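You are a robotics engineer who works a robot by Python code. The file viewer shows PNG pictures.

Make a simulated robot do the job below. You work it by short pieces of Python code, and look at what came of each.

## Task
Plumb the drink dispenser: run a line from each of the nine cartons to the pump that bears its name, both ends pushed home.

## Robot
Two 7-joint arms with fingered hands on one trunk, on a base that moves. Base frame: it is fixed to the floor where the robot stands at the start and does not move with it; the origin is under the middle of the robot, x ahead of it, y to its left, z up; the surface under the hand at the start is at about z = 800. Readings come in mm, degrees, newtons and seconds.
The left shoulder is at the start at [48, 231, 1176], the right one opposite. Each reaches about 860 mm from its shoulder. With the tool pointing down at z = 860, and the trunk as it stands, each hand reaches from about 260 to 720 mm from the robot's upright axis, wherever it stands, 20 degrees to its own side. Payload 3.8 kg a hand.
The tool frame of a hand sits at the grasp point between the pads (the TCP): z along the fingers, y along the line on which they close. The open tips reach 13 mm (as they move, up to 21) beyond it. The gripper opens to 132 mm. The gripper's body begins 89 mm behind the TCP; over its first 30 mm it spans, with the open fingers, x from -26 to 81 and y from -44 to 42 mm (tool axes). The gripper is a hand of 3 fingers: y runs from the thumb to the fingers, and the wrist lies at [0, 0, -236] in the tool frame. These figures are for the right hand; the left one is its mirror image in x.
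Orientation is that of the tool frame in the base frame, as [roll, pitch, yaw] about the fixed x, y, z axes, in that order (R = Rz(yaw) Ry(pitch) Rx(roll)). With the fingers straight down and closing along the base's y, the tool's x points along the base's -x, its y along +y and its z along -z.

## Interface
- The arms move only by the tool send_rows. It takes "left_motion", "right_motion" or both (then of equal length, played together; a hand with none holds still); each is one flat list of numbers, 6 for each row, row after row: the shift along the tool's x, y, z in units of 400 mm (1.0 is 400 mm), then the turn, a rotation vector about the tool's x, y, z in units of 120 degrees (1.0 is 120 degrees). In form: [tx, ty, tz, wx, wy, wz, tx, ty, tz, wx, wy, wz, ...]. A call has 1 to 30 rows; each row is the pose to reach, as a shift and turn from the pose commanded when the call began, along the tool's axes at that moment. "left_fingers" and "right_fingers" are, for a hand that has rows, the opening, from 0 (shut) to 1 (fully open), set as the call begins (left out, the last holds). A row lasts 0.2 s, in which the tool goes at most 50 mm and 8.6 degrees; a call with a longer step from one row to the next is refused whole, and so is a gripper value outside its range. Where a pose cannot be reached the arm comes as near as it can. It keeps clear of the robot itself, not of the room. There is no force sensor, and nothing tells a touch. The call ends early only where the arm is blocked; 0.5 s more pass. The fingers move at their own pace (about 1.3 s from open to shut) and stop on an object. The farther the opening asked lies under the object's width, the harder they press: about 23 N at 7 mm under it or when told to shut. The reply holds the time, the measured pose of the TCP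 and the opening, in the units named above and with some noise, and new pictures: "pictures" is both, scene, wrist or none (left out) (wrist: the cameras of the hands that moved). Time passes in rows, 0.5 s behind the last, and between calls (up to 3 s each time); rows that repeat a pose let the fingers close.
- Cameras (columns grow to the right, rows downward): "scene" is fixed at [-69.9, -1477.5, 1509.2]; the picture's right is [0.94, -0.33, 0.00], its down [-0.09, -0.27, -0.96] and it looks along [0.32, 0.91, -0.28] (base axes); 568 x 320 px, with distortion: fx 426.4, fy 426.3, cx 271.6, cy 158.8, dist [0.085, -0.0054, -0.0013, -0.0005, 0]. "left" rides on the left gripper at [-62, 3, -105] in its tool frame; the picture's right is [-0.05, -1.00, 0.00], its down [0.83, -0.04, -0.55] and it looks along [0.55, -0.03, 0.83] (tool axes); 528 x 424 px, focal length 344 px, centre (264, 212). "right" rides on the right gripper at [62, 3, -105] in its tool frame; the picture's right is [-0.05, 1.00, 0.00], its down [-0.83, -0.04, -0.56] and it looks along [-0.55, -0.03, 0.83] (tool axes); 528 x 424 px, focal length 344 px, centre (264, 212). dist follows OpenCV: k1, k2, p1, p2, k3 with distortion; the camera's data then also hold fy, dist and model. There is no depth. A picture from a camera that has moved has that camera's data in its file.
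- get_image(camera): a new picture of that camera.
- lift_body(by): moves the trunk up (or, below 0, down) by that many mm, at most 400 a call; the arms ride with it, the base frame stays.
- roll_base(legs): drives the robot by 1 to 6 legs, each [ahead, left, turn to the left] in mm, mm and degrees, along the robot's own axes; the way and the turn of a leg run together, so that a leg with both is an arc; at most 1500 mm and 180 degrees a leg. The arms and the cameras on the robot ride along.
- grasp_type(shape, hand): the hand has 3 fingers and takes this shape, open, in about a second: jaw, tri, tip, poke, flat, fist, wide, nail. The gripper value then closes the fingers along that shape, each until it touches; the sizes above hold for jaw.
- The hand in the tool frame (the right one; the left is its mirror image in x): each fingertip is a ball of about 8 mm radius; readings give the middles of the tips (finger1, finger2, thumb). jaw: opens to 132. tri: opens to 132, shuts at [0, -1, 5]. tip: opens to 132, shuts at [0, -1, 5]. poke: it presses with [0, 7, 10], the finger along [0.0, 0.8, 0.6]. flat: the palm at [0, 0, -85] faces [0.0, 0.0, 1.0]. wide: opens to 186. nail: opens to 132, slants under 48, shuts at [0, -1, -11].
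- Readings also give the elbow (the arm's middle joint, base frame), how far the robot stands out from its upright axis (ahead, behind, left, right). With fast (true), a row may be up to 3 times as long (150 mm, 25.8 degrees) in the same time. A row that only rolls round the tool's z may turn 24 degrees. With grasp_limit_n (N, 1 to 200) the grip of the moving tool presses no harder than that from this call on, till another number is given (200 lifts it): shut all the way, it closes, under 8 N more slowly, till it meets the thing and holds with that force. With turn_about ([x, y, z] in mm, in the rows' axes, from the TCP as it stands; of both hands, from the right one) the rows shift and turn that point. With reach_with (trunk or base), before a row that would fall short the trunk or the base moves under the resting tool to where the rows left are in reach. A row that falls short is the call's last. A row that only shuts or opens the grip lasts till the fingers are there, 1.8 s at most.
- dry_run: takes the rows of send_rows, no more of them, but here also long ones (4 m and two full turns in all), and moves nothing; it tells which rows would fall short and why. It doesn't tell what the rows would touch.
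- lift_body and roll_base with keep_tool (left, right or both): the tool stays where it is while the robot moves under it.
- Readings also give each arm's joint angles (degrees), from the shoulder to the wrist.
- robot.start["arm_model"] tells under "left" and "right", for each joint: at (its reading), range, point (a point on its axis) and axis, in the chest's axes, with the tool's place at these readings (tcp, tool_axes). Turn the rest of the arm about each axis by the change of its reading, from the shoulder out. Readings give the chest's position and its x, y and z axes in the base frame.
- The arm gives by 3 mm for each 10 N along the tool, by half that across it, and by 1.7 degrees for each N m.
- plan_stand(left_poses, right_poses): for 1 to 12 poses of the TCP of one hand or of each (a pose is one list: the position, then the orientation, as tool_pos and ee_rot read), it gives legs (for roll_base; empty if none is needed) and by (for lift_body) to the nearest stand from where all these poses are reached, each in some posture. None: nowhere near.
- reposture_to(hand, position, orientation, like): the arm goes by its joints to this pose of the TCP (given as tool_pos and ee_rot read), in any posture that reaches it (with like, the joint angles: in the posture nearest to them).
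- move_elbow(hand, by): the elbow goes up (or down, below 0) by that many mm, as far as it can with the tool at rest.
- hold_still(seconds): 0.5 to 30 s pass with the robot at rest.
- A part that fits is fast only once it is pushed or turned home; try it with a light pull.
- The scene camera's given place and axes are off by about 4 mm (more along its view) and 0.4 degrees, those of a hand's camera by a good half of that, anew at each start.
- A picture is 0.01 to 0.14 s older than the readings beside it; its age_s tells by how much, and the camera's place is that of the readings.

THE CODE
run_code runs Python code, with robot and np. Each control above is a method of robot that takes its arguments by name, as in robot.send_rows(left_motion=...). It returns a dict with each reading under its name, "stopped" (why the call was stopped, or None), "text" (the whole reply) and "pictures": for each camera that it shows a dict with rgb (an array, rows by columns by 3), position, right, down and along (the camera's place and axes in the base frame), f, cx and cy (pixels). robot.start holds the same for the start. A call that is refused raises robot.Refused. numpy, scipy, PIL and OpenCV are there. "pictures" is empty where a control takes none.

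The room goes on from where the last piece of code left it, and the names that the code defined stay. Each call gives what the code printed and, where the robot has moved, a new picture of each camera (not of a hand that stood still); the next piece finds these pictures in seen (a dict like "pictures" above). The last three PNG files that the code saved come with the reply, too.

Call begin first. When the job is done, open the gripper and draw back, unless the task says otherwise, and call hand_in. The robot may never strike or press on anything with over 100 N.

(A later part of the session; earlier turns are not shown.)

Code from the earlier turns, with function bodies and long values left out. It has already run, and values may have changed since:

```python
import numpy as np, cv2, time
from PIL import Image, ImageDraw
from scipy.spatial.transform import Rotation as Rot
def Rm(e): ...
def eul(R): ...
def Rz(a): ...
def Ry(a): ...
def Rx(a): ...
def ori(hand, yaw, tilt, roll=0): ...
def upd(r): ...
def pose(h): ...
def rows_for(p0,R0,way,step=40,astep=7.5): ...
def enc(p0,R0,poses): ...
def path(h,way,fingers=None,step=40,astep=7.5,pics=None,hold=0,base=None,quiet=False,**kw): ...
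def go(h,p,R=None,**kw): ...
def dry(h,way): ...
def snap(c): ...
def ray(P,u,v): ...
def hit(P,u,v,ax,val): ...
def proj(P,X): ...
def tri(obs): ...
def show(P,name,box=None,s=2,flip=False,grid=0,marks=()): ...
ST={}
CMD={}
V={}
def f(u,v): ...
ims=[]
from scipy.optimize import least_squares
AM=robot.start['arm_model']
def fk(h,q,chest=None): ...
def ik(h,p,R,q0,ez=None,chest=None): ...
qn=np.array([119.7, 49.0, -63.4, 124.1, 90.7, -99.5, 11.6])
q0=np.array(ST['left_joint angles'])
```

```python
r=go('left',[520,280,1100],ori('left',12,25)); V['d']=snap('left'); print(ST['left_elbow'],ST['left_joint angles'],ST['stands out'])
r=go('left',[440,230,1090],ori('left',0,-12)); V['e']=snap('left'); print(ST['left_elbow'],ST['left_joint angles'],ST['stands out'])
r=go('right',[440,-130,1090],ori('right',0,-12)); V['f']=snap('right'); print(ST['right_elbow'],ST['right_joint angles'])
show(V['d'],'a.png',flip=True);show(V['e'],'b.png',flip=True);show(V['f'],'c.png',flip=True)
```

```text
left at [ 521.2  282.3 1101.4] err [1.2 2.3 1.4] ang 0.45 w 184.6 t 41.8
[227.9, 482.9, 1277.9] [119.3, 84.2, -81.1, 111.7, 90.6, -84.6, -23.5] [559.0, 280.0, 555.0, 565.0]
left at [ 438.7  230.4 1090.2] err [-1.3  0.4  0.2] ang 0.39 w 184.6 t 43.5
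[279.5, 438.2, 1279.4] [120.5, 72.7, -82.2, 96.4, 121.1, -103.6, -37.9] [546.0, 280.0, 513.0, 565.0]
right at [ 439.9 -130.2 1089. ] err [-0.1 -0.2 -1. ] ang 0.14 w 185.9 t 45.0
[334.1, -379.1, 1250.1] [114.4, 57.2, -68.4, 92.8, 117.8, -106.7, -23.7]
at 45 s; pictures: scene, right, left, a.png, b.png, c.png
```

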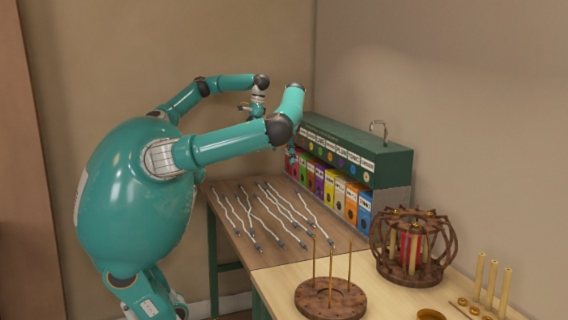

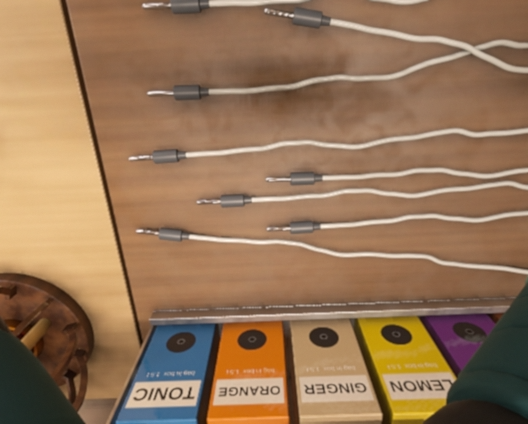

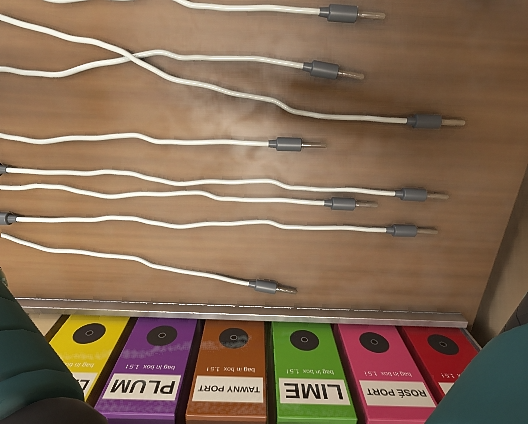

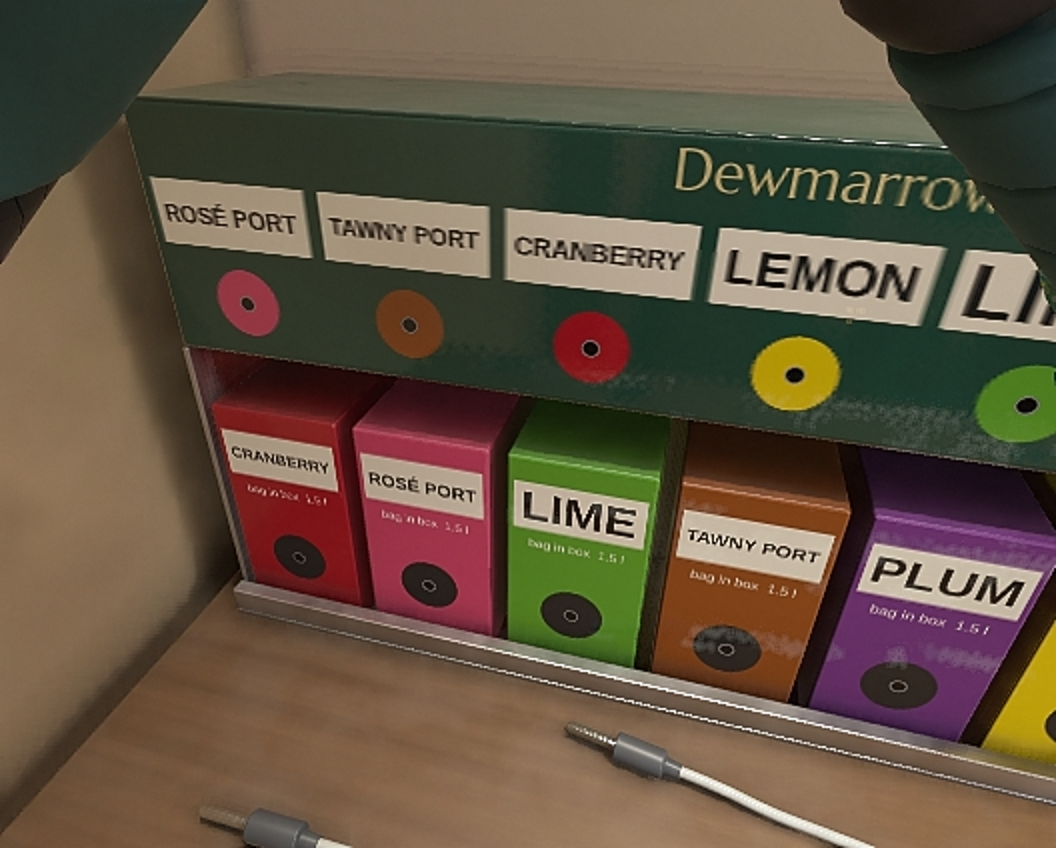

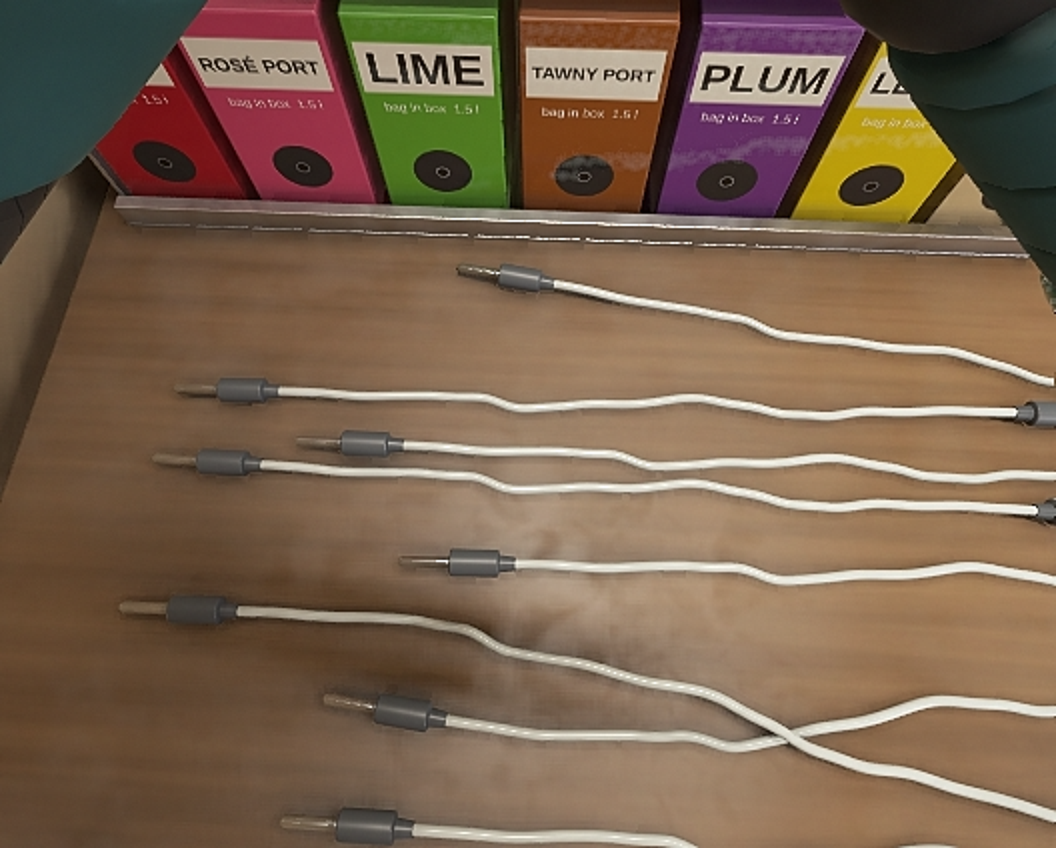

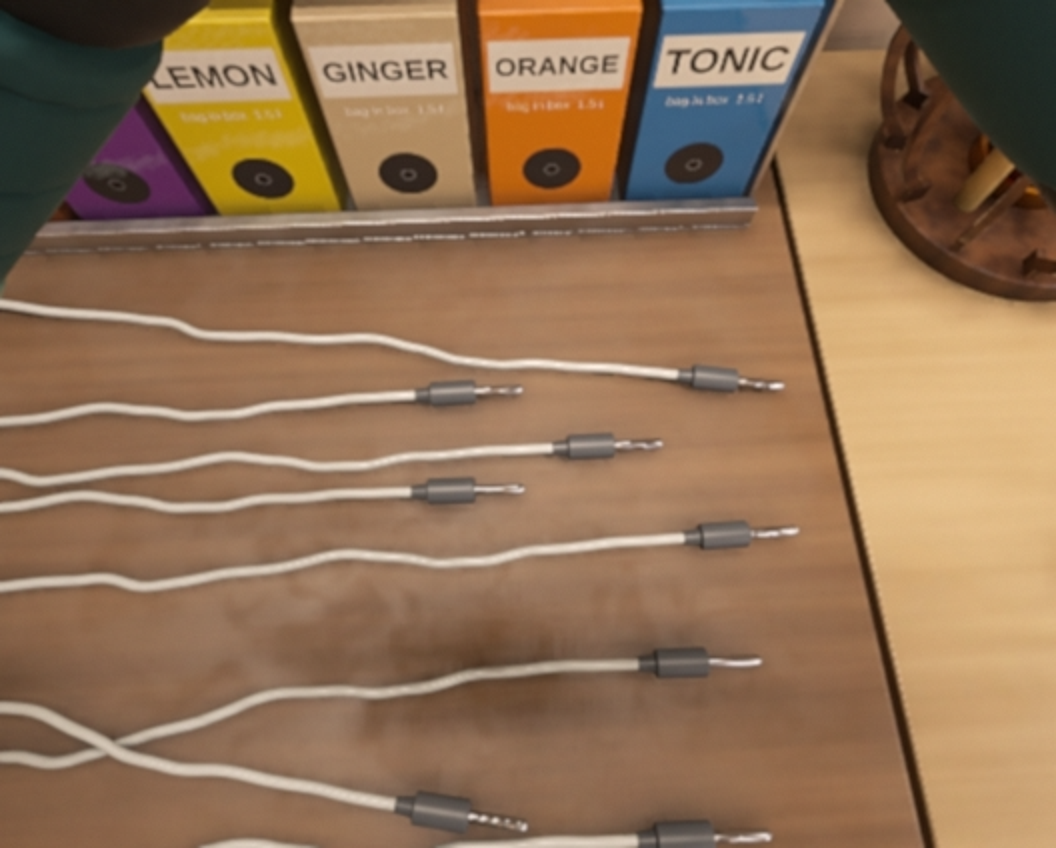

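```python
def ortho(P,xr,yr,z=808,s=1.5):
    # image: up=+x, left=+y
    xs=np.arange(xr[1],xr[0],-1/s); ys=np.arange(yr[1],yr[0],-1/s)
    X,Y=np.meshgrid(xs,ys,indexing='ij')
    pts=np.stack([X,Y,np.full_like(X,z)],-1)
    uv=proj(P,pts).astype(np.float32)
    ok=((pts-P['position'])@P['along']>1)&(uv[...,0]>=0)&(uv[...,0]<P['rgb'].shape[1]-1)&(uv[...,1]>=0)&(uv[...,1]<P['rgb'].shape[0]-1)
    im=cv2.remap(P['rgb'],uv[...,0],uv[...,1],cv2.INTER_CUBIC); im[~ok]=0
    return im,ok
def omap(Ps,name,xr=(250,720),yr=(-350,580),z=808,s=1.5,g=50,marks=()):
    out=None;best=None
    for P in Ps:
        im,ok=ortho(P,xr,yr,z,s)
        xs=np.arange(xr[1],xr[0],-1/s); ys=np.arange(yr[1],yr[0],-1/s)
        X,Y=np.meshgrid(xs,ys,indexing='ij')
        uv=proj(P,np.stack([X,Y,np.full_like(X,z)],-1))
        sc=np.where(ok,-np.abs(uv[...,0]-P['cx'])-0.3*np.abs(uv[...,1]-150),-1e9)
        if out is None: out,best=im,sc
        else:
            m=sc>best; out[m]=im[m]; best[m]=sc[m]
    I=Image.fromarray(out);D=ImageDraw.Draw(I)
    for x in range(int(np.ceil(xr[0]/g))*g,int(xr[1]),g):
        v=(xr[1]-x)*s; D.line([0,v,10,v],fill=(0,255,255));D.text((12,v-5),str(x),fill=(0,255,255))
        for y in range(int(np.ceil(yr[0]/g))*g,int(yr[1]),g):
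            u=(yr[1]-y)*s; D.ellipse([u-1,v-1,u+1,v+1],fill=(0,255,255))
    for y in range(int(np.ceil(yr[0]/g))*g,int(yr[1]),g):
        u=(yr[1]-y)*s; D.line([u,0,u,10],fill=(0,255,255));D.text((u-8,12),str(y),fill=(0,255,255))
    for m in marks:
        u,v=(yr[1]-m[1])*s,(xr[1]-m[0])*s
        D.line([u-5,v,u+5,v],fill=(255,0,0));D.line([u,v-5,u,v+5],fill=(255,0,0))
    if name: I.save(name)
    return I
omap([V['e'],V['f']],'a.png')
C,D_,E=V['c'],V['d'],V['e']
for n,a,b in [('p7',(145,298),(409,324)),('p6',(316,304),(591,348)),('p5',(490,311),(794,375)),('p4',(665,319),(1027,405))]:
    print(n,tri([(C,*f(*a)),(D_,*f(*b))]))
for n,a,b,c in [('c8',(79,544),(298,557),(164,162)),('c7',(215,551),(429,585),(302,166)),('c6',(352,558),(571,615),(443,172)),('c5',(490,566),(726,649),(584,176)),('c4',(631,573),(898,686),(726,181)),('tip',(356,661),(567,729),(458,269))]:
    print(n,tri([(C,*f(*a)),(D_,*f(*b)),(E,*f(*c))]))
print('p8',hit(D_,*f(248,303),0,712.5))
print('table edge',hit(D_,*f(0,845),2,800),hit(E,*f(0,500),2,800))
```

```text
p7 (array([ 722.94,  396.2 , 1028.11]), [array([-0.1,  0.1]), array([ 0.1, -0.1])])
p6 (array([ 718.25,  301.16, 1030.14]), [array([ 0., -0.]), array([0., 0.])])
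p5 (array([ 719.82,  209.02, 1029.11]), [array([ 0.1, -0.2]), array([-0.1,  0.2])])
p4 (array([ 716.39,  117.45, 1030.23]), [array([0. , 0.2]), array([ 0.1, -0.2])])
c8 (array([710.45, 482.1 , 857.52]), [array([ 1.7, -1. ]), array([ 0.1, -0.8]), array([-1. ,  2.1])])
c7 (array([711.18, 391.61, 856.71]), [array([ 1.5, -1. ]), array([ 0.5, -0.7]), array([-1.3,  1.9])])
c6 (array([709.43, 300.31, 858.05]), [array([ 1.3, -1. ]), array([ 0.2, -1.3]), array([-1. ,  2.3])])
c5 (array([710.91, 210.42, 855.97]), [array([ 1.1, -0.8]), array([ 0.2, -1.1]), array([-1.1,  1.9])])
c4 (array([710.99, 119.78, 855.61]), [array([ 1.4, -0.9]), array([ 0.3, -1.2]), array([-1.8,  2. ])])
tip (array([669.71, 292.29, 808.2 ]), [array([ 1. , -0.7]), array([ 0.6, -1. ]), array([-1.1,  1.6])])
p8 [ 712.5   481.27 1033.47]
table edge [535.03 556.68 800.  ] [494.06 561.17 800.  ]
at 45 s; pictures: a.png
```

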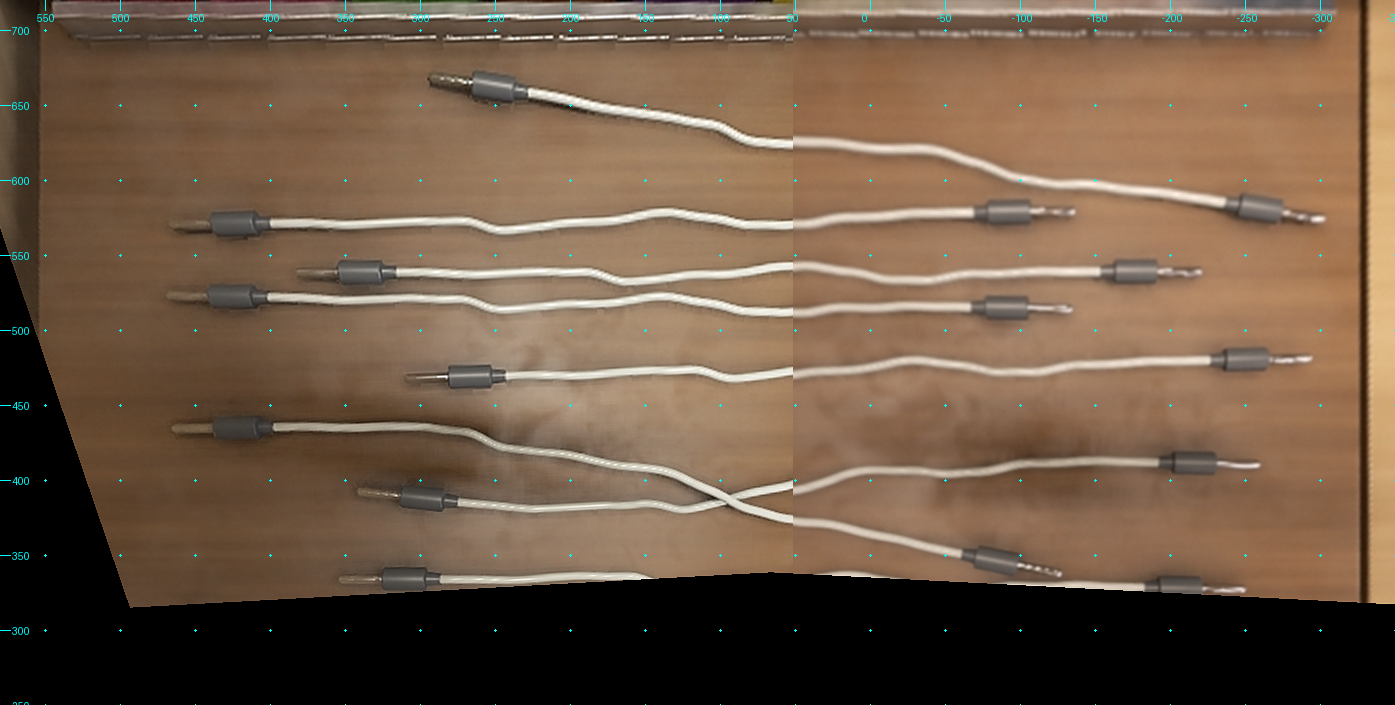

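```python
S=seen['scene']
show(S,'a.png',box=(60,100,260,320),s=5,grid=20)
for u,v in [(197,180),(192,205),(185,225),(175,245),(160,262),(165,280),(187,305)]:
    print(u,v,hit(S,u,v,1,0))
def P6(p,R): return [float(x) for x in list(p)+list(eul(R))]
for h,p,R in [('left',[692,481,858],ori('left',0,12)),('left',[692,300,858],ori('left',0,12)),('left',[692,481,1036],ori('left',0,12)),('right',[692,-254,858],ori('right',0,12)),('right',[692,20,858],ori('right',0,12)),('right',[692,20,1036],ori('right',0,12)),('right',[581,-254,815],ori('right',-90,12)),('right',[330,-200,815],ori('right',-90,12)),('left',[330,300,815],ori('left',90,12)),('left',[571,420,815],ori('left',90,12))]:
    print(h,p,dry(h,[(p,R)]).split('\n')[0])
print(robot.plan_stand(left_poses=[P6([692,481,858],ori('left',0,12)),P6([692,481,1036],ori('left',0,12))])['text'])
```

```text
197 180 [160.76   0.   995.12]
192 205 [137.95   0.   900.43]
185 225 [108.58   0.   824.92]
175 245 [ 68.19   0.   750.54]
160 262 [ 10.8    0.   691.71]
165 280 [ 24.04   0.   613.76]
187 305 [ 99.58   0.   487.83]
left [692, 481, 858] left hand would fall short: row 1 (row 1: the arm is stretched; short by 23.0 mm and 1.0 degrees; the last pose is in reach with the trunk moved by -50.0 mm; with reach_with the robot looks for a place from which the rows are in reach)
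left [692, 300, 858] every row is in reach
left [692, 481, 1036] left hand would fall short: row 1 (row 1: the arm is stretched; short by 31.0 mm and 2.0 degrees; no clear posture reaches the last pose from here; it does with the base 100.0 mm ahead and 0.0 to the left; it does with the tool turned by [21.0, -21.0, 4.0] degrees about the base axes; with reach_with the robot looks for a place from which the rows are in reach)
right [692, -254, 858] every row is in reach
right [692, 20, 858] right hand would fall short: row 1 (row 1: the arm is stretched; short by 29.0 mm and 2.0 degrees; the last pose is in reach with the trunk moved by -50.0 mm; with reach_with the robot looks for a place from which the rows are in reach)
right [692, 20, 1036] right hand would fall short: row 1 (row 1: the arm is stretched; short by 31.0 mm and 2.0 degrees; no clear posture reaches the last pose from here; it does with the base 100.0 mm ahead and 0.0 to the left; it does with the tool turned by [21.0, -21.0, 4.0] degrees about the base axes; with reach_with the robot looks for a place from which the rows are in reach)
right [581, -254, 815] every row is in reach
right [330, -200, 815] every row is in reach
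left [330, 300, 815] every row is in reach
left [571, 420, 815] every row is in reach
legs: [[150.0, 75.0, 0.0]]
by: 0.0
at 45 s; pictures: scene, a.png
```

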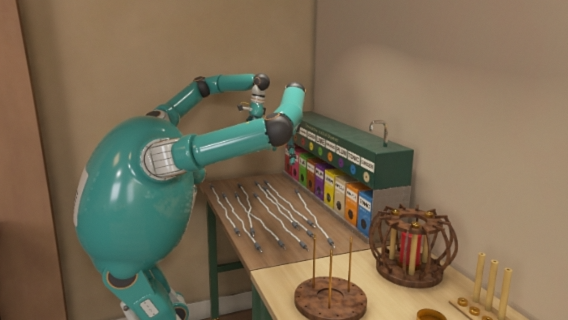

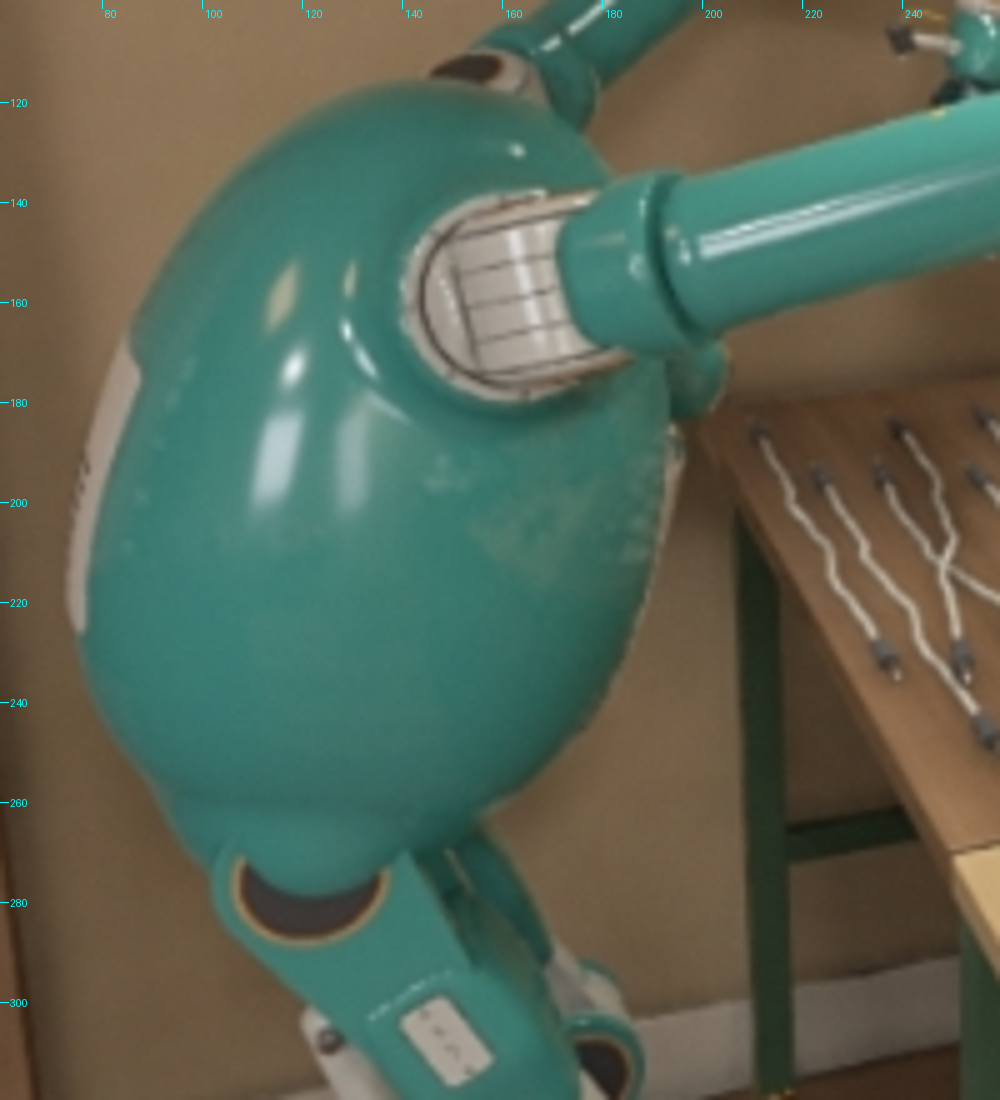

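```python
go('left',[480,200,1050],ori('left',0,12)); go('right',[480,-130,1050],ori('right',0,12))
r=upd(robot.roll_base(legs=[[80,-60,0]])); CMD.clear(); print(r['text'])
```

```text
left at [ 478.   201.6 1050.5] err [-2.   1.6  0.5] ang 0.34 w 184.7 t 46.2
right at [ 479.  -130.4 1048.7] err [-1.  -0.4 -1.3] ang 0.14 w 185.9 t 47.6
t: 49.4
left_tool_pos: [559.0, 144.2, 1050.7]
left_ee_rot: [-179.9, -11.9, 0.2]
left_width: 184.7
left_shape: wide
left_fingertips: [[-11.5, 101.4, -11.3], [12.4, 100.3, -12.0], [0.1, -102.4, -15.1]]
left_joint angles: [118.8, 75.6, -82.8, 113.1, 100.5, -83.9, -26.7]
left_elbow: [346.4, 390.4, 1271.5]
right_tool_pos: [558.7, -190.8, 1050.1]
right_ee_rot: [180.0, 11.9, 180.0]
right_width: 185.9
right_shape: wide
right_fingertips: [[11.9, 101.9, -12.9], [-11.9, 102.0, -12.5], [-0.2, -102.9, -15.7]]
right_joint angles: [111.6, 62.7, -70.1, 110.0, 96.0, -91.6, -17.1]
right_elbow: [402.7, -468.9, 1246.3]
trunk travel left (down, up): [-442.0, 40.0]
robot x, y, heading: [80.4, -60.3, 0.1]
stands out: [498.0, 280.0, 524.0, 467.0]
chest position: [92.7, -58.9, 1145.9]
chest axes: [[0.9569, -0.0001, -0.2903], [0.0, 1.0, -0.0002], [0.2903, 0.0002, 0.9569]]
at 49 s; pictures: scene, right, left
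```

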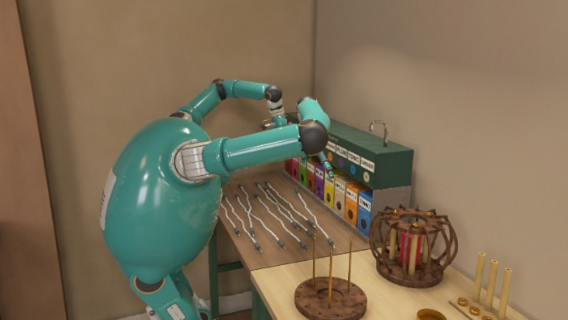

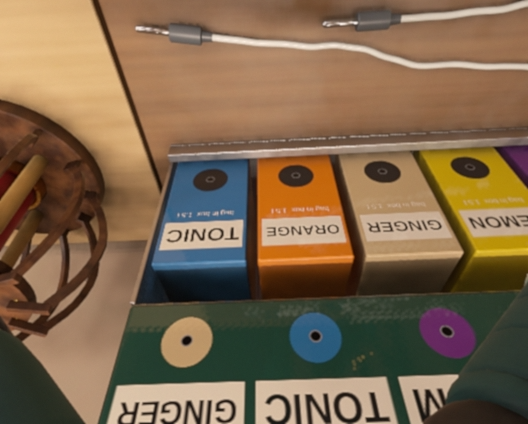

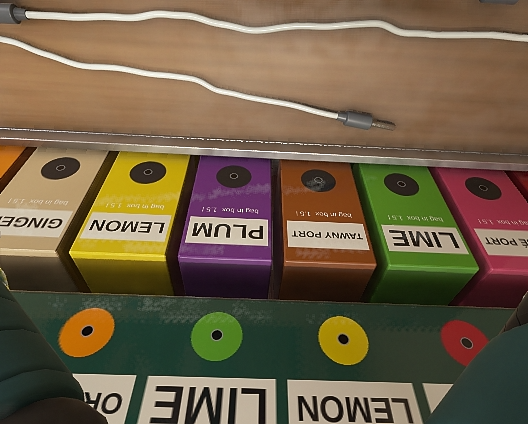

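```python
CAL={'left':[],'right':[]}
def snap(c):
    r=robot.get_image(camera=c); upd(r)
    P=dict(r['pictures'][c]); P['cam']=c
    if c!='scene': P['tool']=pose(c)
    return P
for p,yaw,tilt,roll in [([600,-190,1050],0,25,0),([600,-190,930],0,15,0),([560,-160,930],0,40,0),([560,-230,980],30,25,0),([560,-140,980],-30,25,0),([500,-160,1000],0,30,20),([630,-170,880],0,12,0),([560,-190,1050],0,12,0)]:
    go('right',p,ori('right',yaw,tilt,roll),hold=2)
    CAL['right'].append(snap('right'))
go('right',[500,-260,1030],ori('right',0,12))
for p,yaw,tilt,roll in [([600,150,1050],0,25,0),([600,200,930],0,15,0),([560,150,930],0,40,0),([570,200,980],25,25,0),([570,200,980],-30,25,0),([520,160,1000],0,30,-20),([630,120,880],0,12,0),([600,330,1000],0,20,0),([560,150,1050],0,12,0)]:
    go('left',p,ori('left',yaw,tilt,roll),hold=2); print(ST['left_elbow'])
    CAL['left'].append(snap('left'))
for h in CAL:
    ims=[P['rgb'][::-1,::-1] for P in CAL[h]]+[np.zeros((424,528,3),np.uint8)]*2
    Image.fromarray(np.vstack([np.hstack(ims[i*3:i*3+3]) for i in range(3)])).save(h+'.png')
```

```text
right at [ 600.2 -189.9 1050.2] err [0.2 0.1 0.2] ang 0.14 w 185.9 t 50.4
right at [ 599.9 -188.5  928.3] err [-0.1  1.5 -1.7] ang 0.36 w 185.9 t 51.8
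right at [ 559.8 -160.7  928.8] err [-0.2 -0.7 -1.2] ang 0.25 w 185.9 t 53.1
right at [ 562.2 -229.8  979.2] err [ 2.2  0.2 -0.8] ang 0.24 w 185.9 t 54.7
right at [ 561.3 -140.1  980.1] err [ 1.3 -0.1  0.1] ang 0.15 w 185.9 t 56.9
right at [ 501.6 -158.1 1001.8] err [1.6 1.9 1.8] ang 0.25 w 185.9 t 58.5
right at [ 629.2 -168.3  878.7] err [-0.8  1.7 -1.3] ang 0.25 w 185.9 t 60.3
right at [ 559.3 -186.2 1048.5] err [-0.7  3.8 -1.5] ang 0.18 w 185.9 t 61.8
right at [ 499.2 -257.6 1029.5] err [-0.8  2.4 -0.5] ang 0.10 w 185.9 t 62.9
left at [ 602.   150.6 1048.6] err [ 2.   0.6 -1.4] ang 0.30 w 184.7 t 63.8
[342.2, 403.0, 1266.5]
left at [602.1 201.8 930.1] err [2.1 1.8 0.1] ang 0.10 w 184.7 t 65.2
[347.4, 417.9, 1222.8]
left at [562.2 150.7 929.5] err [ 2.2  0.7 -0.5] ang 0.38 w 184.7 t 66.4
[339.6, 425.9, 1207.1]
left at [570.2 202.7 981.2] err [0.2 2.7 1.2] ang 0.15 w 184.7 t 67.8
[335.9, 413.7, 1240.5]
left at [572.5 200.7 981.7] err [2.5 0.7 1.7] ang 0.22 w 184.7 t 70.0
[276.4, 458.1, 1234.8]
left at [522.2 159.1 999.5] err [ 2.2 -0.9 -0.5] ang 0.21 w 184.7 t 71.5
[236.0, 471.7, 1242.3]
left at [633.2 122.1 878.7] err [ 3.2  2.1 -1.3] ang 0.27 w 184.7 t 73.3
[408.3, 348.8, 1193.8]
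left at [599.9 330.2 998.7] err [-0.1  0.2 -1.3] ang 0.20 w 184.7 t 75.3
[253.2, 466.9, 1242.3]
left at [ 559.2  151.1 1050.3] err [-0.8  1.1  0.3] ang 0.32 w 184.7 t 76.9
[342.1, 400.7, 1270.7]
at 77 s; pictures: scene, right, left, left.png, right.png
```

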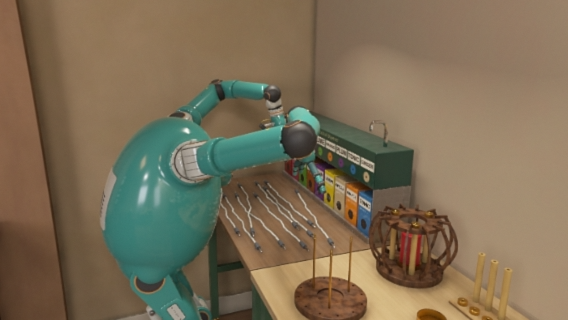

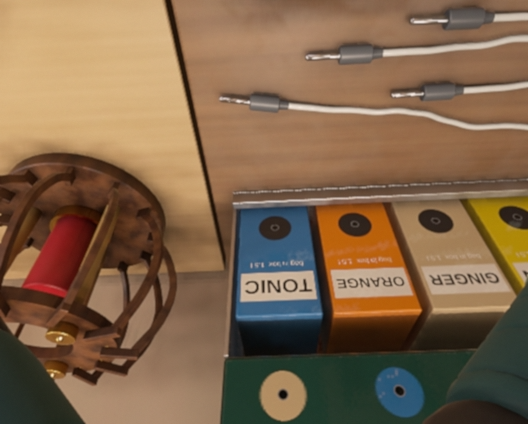

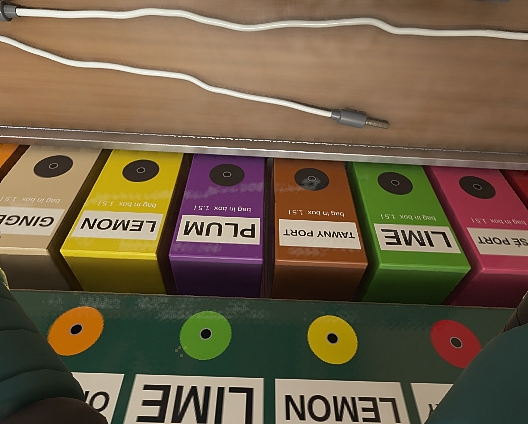

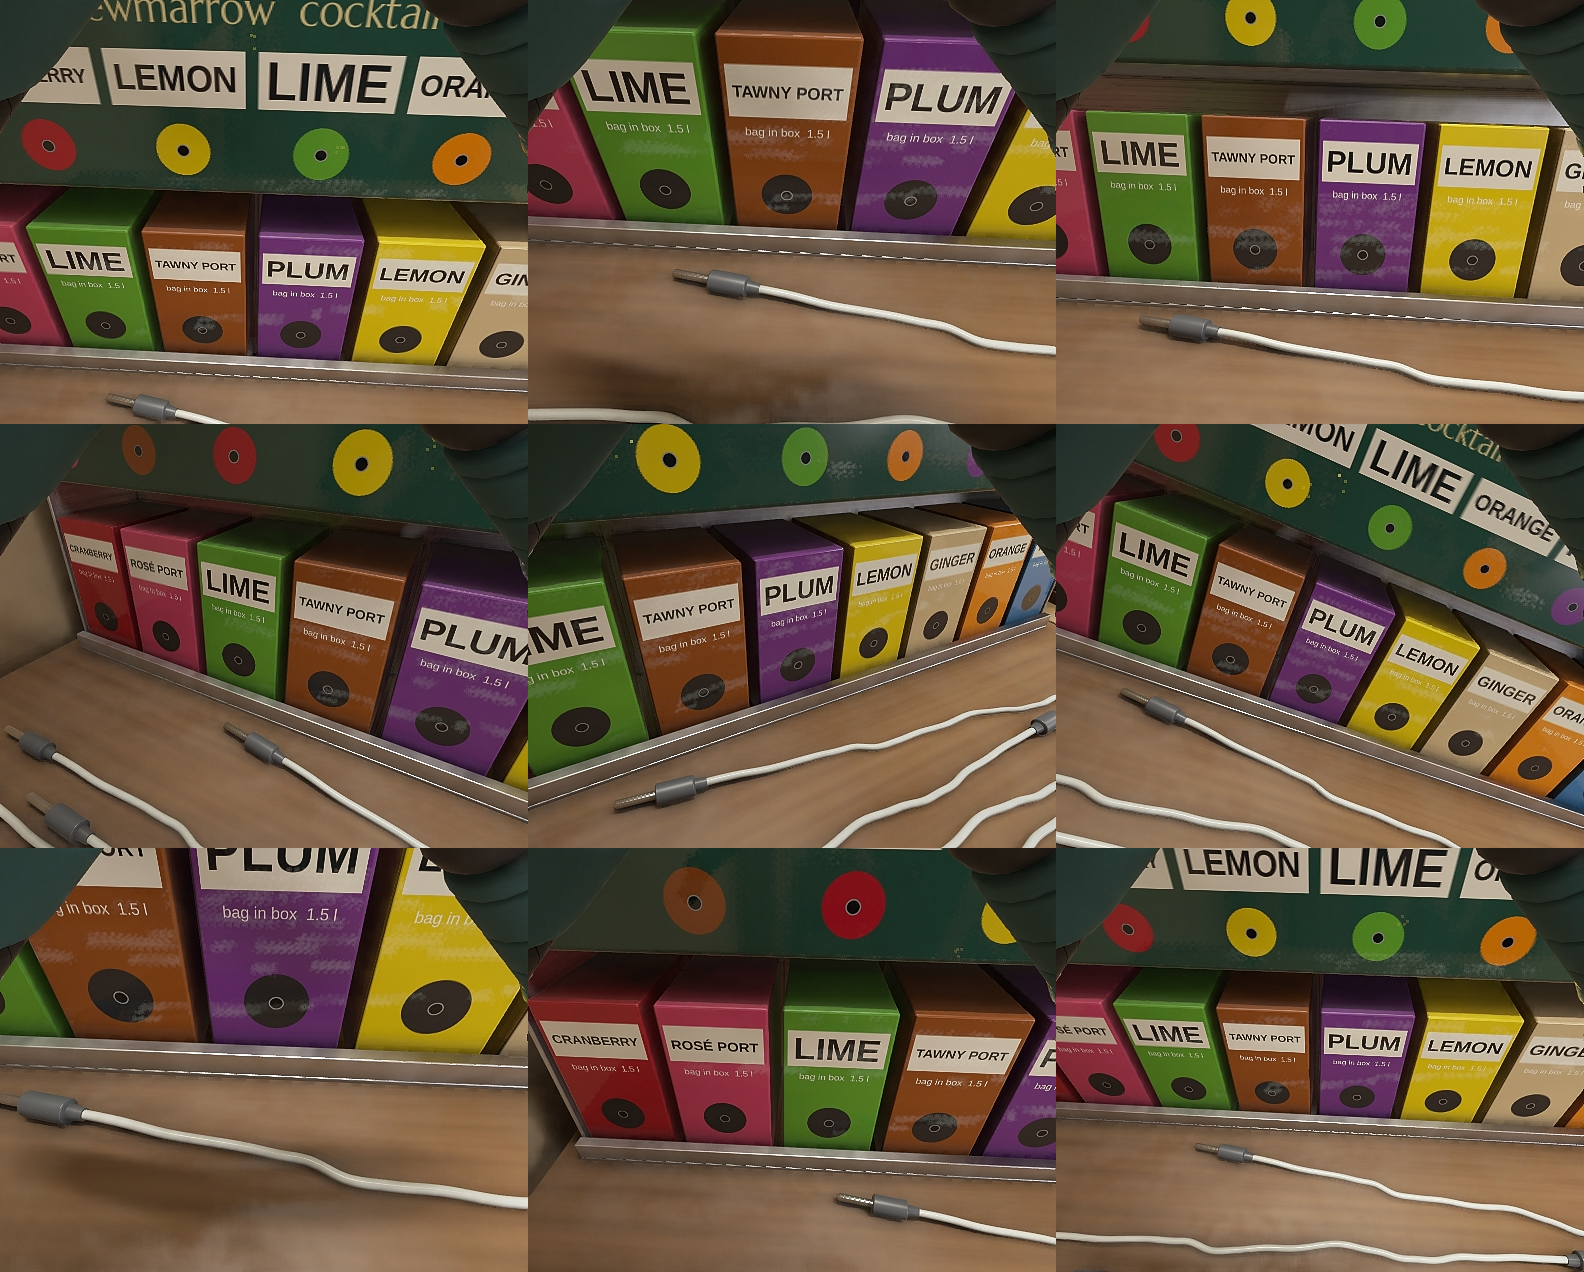

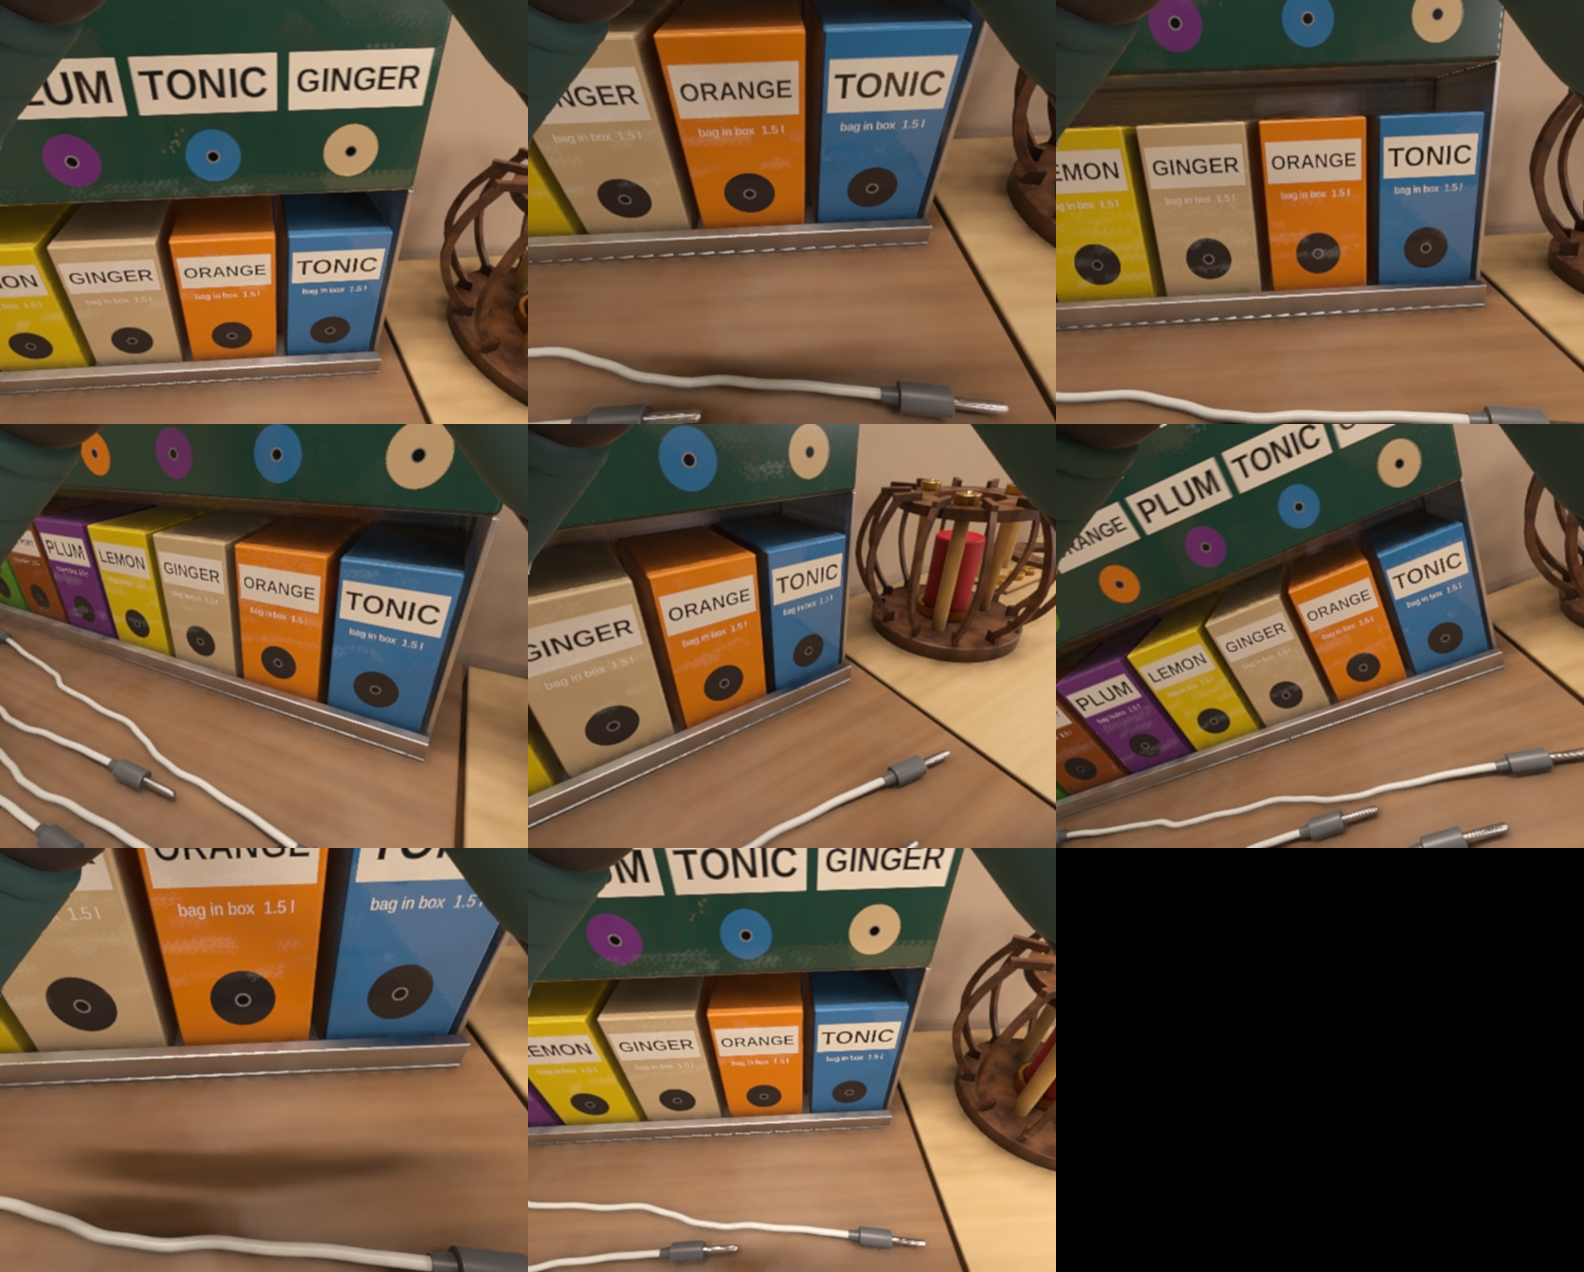

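```python
G=dict(x=712.5,y0=-254.,dy=91.9,zc=854.5,zp=1032.5,k=0.)
def port(n):
    i=int(n[1]); y=G['y0']+G['dy']*i
    return np.array([G['x']+G['k']*(y-113),y,G['zc'] if n[0]=='c' else G['zp']])
def rect(P,c,half=32,s=4):
    a=np.arange(-half*s,half*s+1)/s
    Z,Y=np.meshgrid(-a,-a,indexing='ij')
    pts=np.stack([np.full_like(Y,c[0]),c[1]+Y,c[2]+Z],-1)
    uv=proj(P,pts).astype(np.float32)
    return cv2.remap(P['rgb'],uv[...,0],uv[...,1],cv2.INTER_CUBIC)
def det_port(P,n,R0=20.,minfrac=0.6,srch=7):
    c=port(n)
    if (c-P['position'])@P['along']<30: return None
    u,v=proj(P,c)
    if not(5<u<523 and 5<v<419): return None
    s=4;half=32
    im=cv2.GaussianBlur(rect(P,c,half,s).astype(np.float32),(0,0),1.5)
    th=np.linspace(0,2*np.pi,90,endpoint=False); cs,sn=np.cos(th),np.sin(th)
    def samp(cx,cy,rr):
        X=(cx+np.outer(cs,rr)*s).astype(np.float32);Y=(cy+np.outer(sn,rr)*s).astype(np.float32)
        return cv2.remap(im,X,Y,cv2.INTER_LINEAR)
    best=(-1,0,0)
    for dx in np.arange(-srch,srch+.1,1):
        for dy in np.arange(-srch,srch+.1,1):
            q=samp((half+dx)*s,(half+dy)*s,np.array([R0-1.5,R0+1.5]))
            sc=np.minimum(np.linalg.norm(q[:,0]-q[:,1],axis=1),60).mean()
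            if sc>best[0]: best=(sc,(half+dx)*s,(half+dy)*s)
    _,cx,cy=best
    rr=np.arange(R0-3.5,R0+3.6,.25)
    for it in range(2):
        q=samp(cx,cy,rr); g=np.linalg.norm(np.diff(q,axis=1),axis=2); rm=(rr[1:]+rr[:-1])/2
        w=np.clip(g-0.5*g.max(1,keepdims=True),0,None); r=(w*rm).sum(1)/(w.sum(1)+1e-9)
        ok=g.max(1)>1.2
        if ok.sum()<20: return None
        A=np.stack([cs,sn,np.ones_like(cs)],1)
        o=least_squares(lambda x:np.r_[(A[ok]@x-r[ok]),(x[2]-R0)*1.0],[0,0,R0],loss='cauchy',f_scale=.25)
        e=A@o.x-r; inl=ok&(np.abs(e)<.5)
        cx+=o.x[0]*s;cy+=o.x[1]*s
    if inl.mean()<minfrac: return None
    X=c+np.array([0,-(cx/s-half),-(cy/s-half)])
    return dict(X=X,uv=proj(P,X),r=o.x[2],fr=inl.mean())
NAMES=[a+str(i) for a in 'cp' for i in range(9)]
OBS=[]
for h in CAL:
    for k,P in enumerate(CAL[h]):
        L=[]
        for n in NAMES:
            d=det_port(P,n,minfrac=.8)
            if d: OBS.append((h,k,n,d['uv'])); L.append('%s %.1f %.1f r%.1f'%(n,*(d['X']-port(n))[1:],d['r']))
        print(h,k,' | '.join(L))
for i in range(6):
    r=upd(robot.hold_still(seconds=0.7)); print(r['left_tool_pos'],r['left_ee_rot'],r['right_tool_pos'],r['chest position'])
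```

```text
left 0 c2 9.3 5.3 r18.5 | c3 7.3 5.8 r18.4 | c4 5.1 6.3 r18.4 | c5 2.7 6.9 r18.4 | c6 0.1 7.3 r18.4 | p3 7.0 1.6 r17.7 | p4 4.7 2.0 r17.8 | p5 2.3 2.3 r17.7 | p6 -0.6 2.6 r17.6
left 1 c4 5.8 2.0 r18.4 | c5 3.5 2.0 r18.4 | c6 1.4 2.1 r18.5
left 2 c3 7.7 2.6 r18.5 | c4 5.8 2.9 r18.5 | c5 4.0 3.2 r18.5 | c6 2.2 3.4 r18.5
left 3 c4 5.9 2.3 r18.6 | c5 4.3 2.4 r18.6 | c6 2.7 2.4 r18.6 | c7 1.0 2.3 r18.6 | c8 -0.6 2.4 r18.5 | p5 4.0 -0.7 r17.8 | p7 0.2 -0.4 r17.9
left 4 c0 9.8 0.1 r18.8 | c1 8.5 0.5 r18.5 | c2 7.2 1.0 r18.5 | c3 5.7 1.3 r18.5 | c4 4.2 1.9 r18.6 | c5 2.5 2.2 r18.6 | c6 0.7 2.6 r18.5 | p5 2.3 -1.3 r17.8
left 5 c1 8.9 0.3 r18.6 | c2 7.8 0.6 r18.7 | c3 6.6 0.9 r18.6 | c4 5.3 1.2 r18.6 | c5 3.7 1.4 r18.6 | c6 2.1 1.7 r18.6 | p3 7.0 -1.9 r17.9 | p4 5.4 -1.7 r17.9 | p5 3.6 -1.6 r17.8
left 6 c3 5.9 1.4 r18.3 | c4 3.0 1.7 r18.3 | c5 -0.0 2.0 r18.3
left 7 c5 9.5 4.4 r18.3 | c6 6.8 4.2 r18.4 | c7 4.4 4.0 r18.4 | c8 2.2 3.9 r18.4 | p7 4.3 -0.5 r17.6
left 8 c2 5.8 2.4 r18.7 | c3 4.7 2.6 r18.6 | c4 3.4 2.9 r18.6 | c5 1.9 3.0 r18.6 | c6 0.2 3.3 r18.6 | c7 -1.8 3.4 r18.6 | p3 5.5 0.4 r17.9 | p4 3.9 0.4 r17.9 | p5 2.2 0.4 r17.8 | p6 0.0 0.4 r17.7
right 0 c0 -0.1 3.5 r18.4 | c1 -0.8 3.5 r18.3 | c2 -1.7 3.7 r18.4 | c3 -2.6 3.8 r18.3 | p0 0.4 2.3 r18.2 | p1 -0.6 2.2 r18.1 | p2 -1.4 2.2 r18.1
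right 1 c0 1.0 2.7 r18.4 | c1 0.0 2.5 r18.3 | c2 -1.3 2.4 r18.3
right 2 c0 0.0 -0.5 r18.6 | c1 -0.2 -0.6 r18.5 | c2 -0.5 -0.6 r18.5 | c3 -0.9 -0.7 r18.5
right 3 c0 1.0 3.8 r18.4 | c1 -0.2 3.7 r18.2 | c2 -1.4 3.7 r18.2 | c3 -2.9 3.6 r18.0 | c4 -4.3 3.5 r18.2 | c5 -5.6 3.2 r18.3 | p0 1.4 1.7 r18.0 | p1 0.1 1.7 r18.1 | p2 -0.9 1.5 r18.0
right 4 c0 0.5 0.2 r18.5 | c1 0.5 0.4 r18.5 | c2 0.6 0.7 r18.6 | p0 0.7 0.2 r18.3
right 5 c0 0.5 0.2 r18.4 | c1 -0.0 0.1 r18.3 | c2 -0.7 -0.2 r18.3 | c3 -1.4 -0.4 r18.2 | c4 -2.3 -0.7 r18.5 | c5 -3.3 -0.7 r18.3 | p0 1.4 -0.7 r18.2 | p1 0.5 -1.0 r18.1 | p2 -0.2 -1.4 r18.2 | p3 -1.2 -1.7 r18.2
right 6 c0 2.5 2.2 r18.6 | c1 1.6 2.1 r18.5 | c2 0.4 2.0 r18.4
right 7 c0 -1.0 2.7 r18.4 | c1 -1.6 2.8 r18.3 | c2 -2.3 2.9 r18.2 | c3 -3.2 3.0 r18.2 | p0 -0.3 1.9 r18.2 | p1 -1.2 1.8 r18.1 | p2 -1.9 1.8 r18.2
[559.0, 151.0, 1050.3] [-179.8, -11.7, 0.1] [499.2, -257.5, 1031.3] [93.8, -59.9, 1147.1]
[559.1, 151.1, 1050.3] [-179.9, -11.7, 0.1] [499.2, -257.5, 1031.2] [93.8, -59.9, 1147.1]
[559.1, 151.1, 1050.3] [-179.9, -11.7, 0.1] [499.2, -257.5, 1031.2] [93.8, -59.9, 1147.1]
[559.1, 151.1, 1050.3] [-179.9, -11.7, 0.1] [499.2, -257.5, 1031.2] [93.8, -59.9, 1147.1]
[559.1, 151.1, 1050.3] [-179.9, -11.7, 0.1] [499.2, -257.5, 1031.2] [93.8, -59.9, 1147.1]
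[559.1, 151.1, 1050.3] [-179.9, -11.7, 0.1] [499.2, -257.5, 1031.2] [93.8, -59.9, 1147.1]
at 81 s; pictures: scene
```

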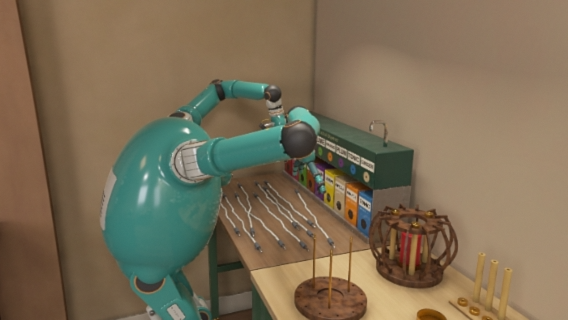

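```python
COR={'left':np.zeros(7),'right':np.zeros(7)}
def corr(P,c=None):
    Q=dict(P); c=COR[P['cam']] if c is None else c
    M=np.stack([P['right'],P['down'],P['along']],1)
    U,_,Vt=np.linalg.svd(M);M=U@Vt
    Q['position']=P['position']+M@c[:3]
    M=M@Rot.from_rotvec(np.radians(c[3:6])).as_matrix()
    Q['right'],Q['down'],Q['along']=M.T; Q['f']=P['f']*(1+c[6]/100)
    Q['cx']=P['cx']-.5;Q['cy']=P['cy']-.5
    Q['raw']=P
    return Q
gk=list(G)
def resid(x,prior=True):
    for k,v in zip(gk,x[14:20]): G[k]=v
    Q={(h,k):corr(P,x[:7] if h=='left' else x[7:14]) for h in CAL for k,P in enumerate(CAL[h])}
    r=[proj(Q[h,k],port(n))-uv for h,k,n,uv in OBS]
    r=np.concatenate(r)
    if prior: r=np.r_[r,x[:14]/np.tile([10,10,10,2,2,2,.05],2)]
    return r
x0=np.r_[np.zeros(14),[G[k] for k in gk]]
o=least_squares(resid,x0,x_scale=np.r_[np.ones(19),.001],loss='soft_l1')
r=resid(o.x,False).reshape(-1,2); print(o.x[:7],o.x[7:14],G,r.std())
for h in CAL:
    for k in range(len(CAL[h])):
        m=[i for i,ob in enumerate(OBS) if ob[0]==h and ob[1]==k]
        print(h,k,r[m].mean(0),r[m].std(0),CAL[h][k]['age_s'])
for h in CAL:
    for P in CAL[h][:4]:
        p,R=P['tool']; print(h,R.T@(P['position']-p),R.T@P['along']*100)
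```

```text
[ 0.8  -4.7  -4.58 -0.3  -0.04 -0.16 -0.  ] [ 0.64 -3.81 -0.56 -0.13  0.23  0.08 -0.  ] {'x': np.float64(713.995536575819), 'y0': np.float64(-252.0334764174675), 'dy': np.float64(92.49649194216249), 'zc': np.float64(851.9750620310609), 'zp': np.float64(1030.9877691450472), 'k': np.float64(-0.0006910636395653539)} 0.8485205764047287
left 0 [-0.13 -0.78] [0.18 0.22] 0.128
left 1 [0.34 0.17] [0.35 0.15] 0.139
left 2 [-1.49 -1.52] [0.19 0.05] 0.117
left 3 [0.55 0.1 ] [0.61 0.52] 0.111
left 4 [0.21 0.19] [0.27 0.44] 0.135
left 5 [-0.72  0.86] [0.39 0.39] 0.128
left 6 [ 1.03 -0.07] [0.68 0.14] 0.12
left 7 [-1.37 -0.05] [0.52 0.52] 0.112
left 8 [0.89 0.24] [0.55 0.26] 0.122
right 0 [ 0.53 -0.24] [0.38 0.17] 0.128
right 1 [-0.07 -0.33] [0.18 0.07] 0.122
right 2 [0.56 1.74] [0.07 0.05] 0.116
right 3 [-0.71 -1.1 ] [0.16 0.2 ] 0.109
right 4 [-0.26  0.62] [0.39 0.05] 0.133
right 5 [-0.25  0.65] [0.64 0.58] 0.126
right 6 [-1.64 -0.03] [1.01 0.18] 0.118
right 7 [ 1.27 -0.05] [0.5  0.22] 0.112
left [ -60.83    2.45 -105.14] [55.36 -2.75 83.22]
left [ -61.83    3.68 -102.69] [55.6  -2.87 83.07]
left [ -61.91    2.83 -106.13] [55.41 -2.75 83.2 ]
left [ -61.83    5.47 -104.73] [55.41 -3.11 83.19]
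right [  61.03    2.71 -106.28] [-55.34  -2.94  83.24]
right [  62.53    3.82 -105.3 ] [-55.66  -3.06  83.02]
right [  61.93    3.55 -105.73] [-55.22  -2.7   83.33]
right [  61.54    5.25 -107.93] [-55.52  -2.77  83.12]
at 81 s; pictures: none, as the robot has not moved
```

```python
r=robot.get_image(camera='left'); print(r.keys()); print(r['text'])
go('left',[600,200,930],ori('left',0,15))
for i in range(8):
    r=upd(robot.hold_still(seconds=0.5)); P=snap('left'); p,R=P['tool']
    d=det_port(P,'c5',R0=18.4)
    print(ST['t'],p,ST['left_ee_rot'],ST['chest position'],P['position'],R.T@(P['position']-p),R.T@P['along']*100,d['uv'],d['X'])
```

```text
dict_keys(['stopped', 'text', 'taken', 'pictures'])
taken
left at [601.1 199.6 928.4] err [ 1.1 -0.4 -1.6] ang 0.29 w 184.7 t 82.3
82.8 [600.8 199.7 928.4] [-179.9, -15.1, -0.2] [95.1, -59.6, 1143.4] [ 513.5  197.  1012.5] [ -62.37    2.82 -103.94] [55.56 -2.97 83.09] [269.96 230.66] [713.93 209.18 855.61]
83.3 [600.8 199.7 928.6] [-179.9, -15.1, -0.2] [95.1, -59.5, 1143.4] [ 513.5  197.  1012.7] [ -62.37    2.82 -103.94] [55.58 -2.98 83.08] [270.03 230.38] [713.93 209.25 855.62]
83.8 [600.8 199.7 928.6] [-179.9, -15.1, -0.2] [95.1, -59.5, 1143.4] [ 513.5  197.  1012.7] [ -62.37    2.82 -103.94] [55.58 -2.98 83.08] [270.06 230.28] [713.93 209.27 855.52]
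84.3 [600.8 199.7 928.6] [-179.9, -15.1, -0.2] [95.1, -59.5, 1143.4] [ 513.5  196.9 1012.7] [ -62.37    2.92 -103.94] [55.58 -2.98 83.08] [270.09 230.34] [713.93 209.2  855.53]
84.8 [600.8 199.7 928.5] [-179.9, -15.1, -0.2] [95.1, -59.5, 1143.4] [ 513.5  196.9 1012.7] [ -62.34    2.92 -104.04] [55.57 -2.97 83.08] [270.12 230.37] [713.93 209.2  855.55]
85.3 [600.8 199.7 928.5] [-179.9, -15.1, -0.2] [95.1, -59.5, 1143.4] [ 513.5  196.9 1012.7] [ -62.34    2.92 -104.04] [55.57 -2.97 83.08] [270.14 230.37] [713.93 209.23 855.55]
85.8 [600.8 199.7 928.5] [-179.9, -15.1, -0.2] [95.1, -59.5, 1143.4] [ 513.5  196.9 1012.7] [ -62.34    2.92 -104.04] [55.56 -2.97 83.09] [270.09 230.38] [713.93 209.2  855.57]
86.3 [600.8 199.7 928.6] [-179.9, -15.1, -0.2] [95.1, -59.5, 1143.4] [ 513.5  196.9 1012.7] [ -62.37    2.92 -103.94] [55.57 -2.97 83.08] [270.09 230.36] [713.93 209.2  855.54]
at 86 s; pictures: scene, left
```

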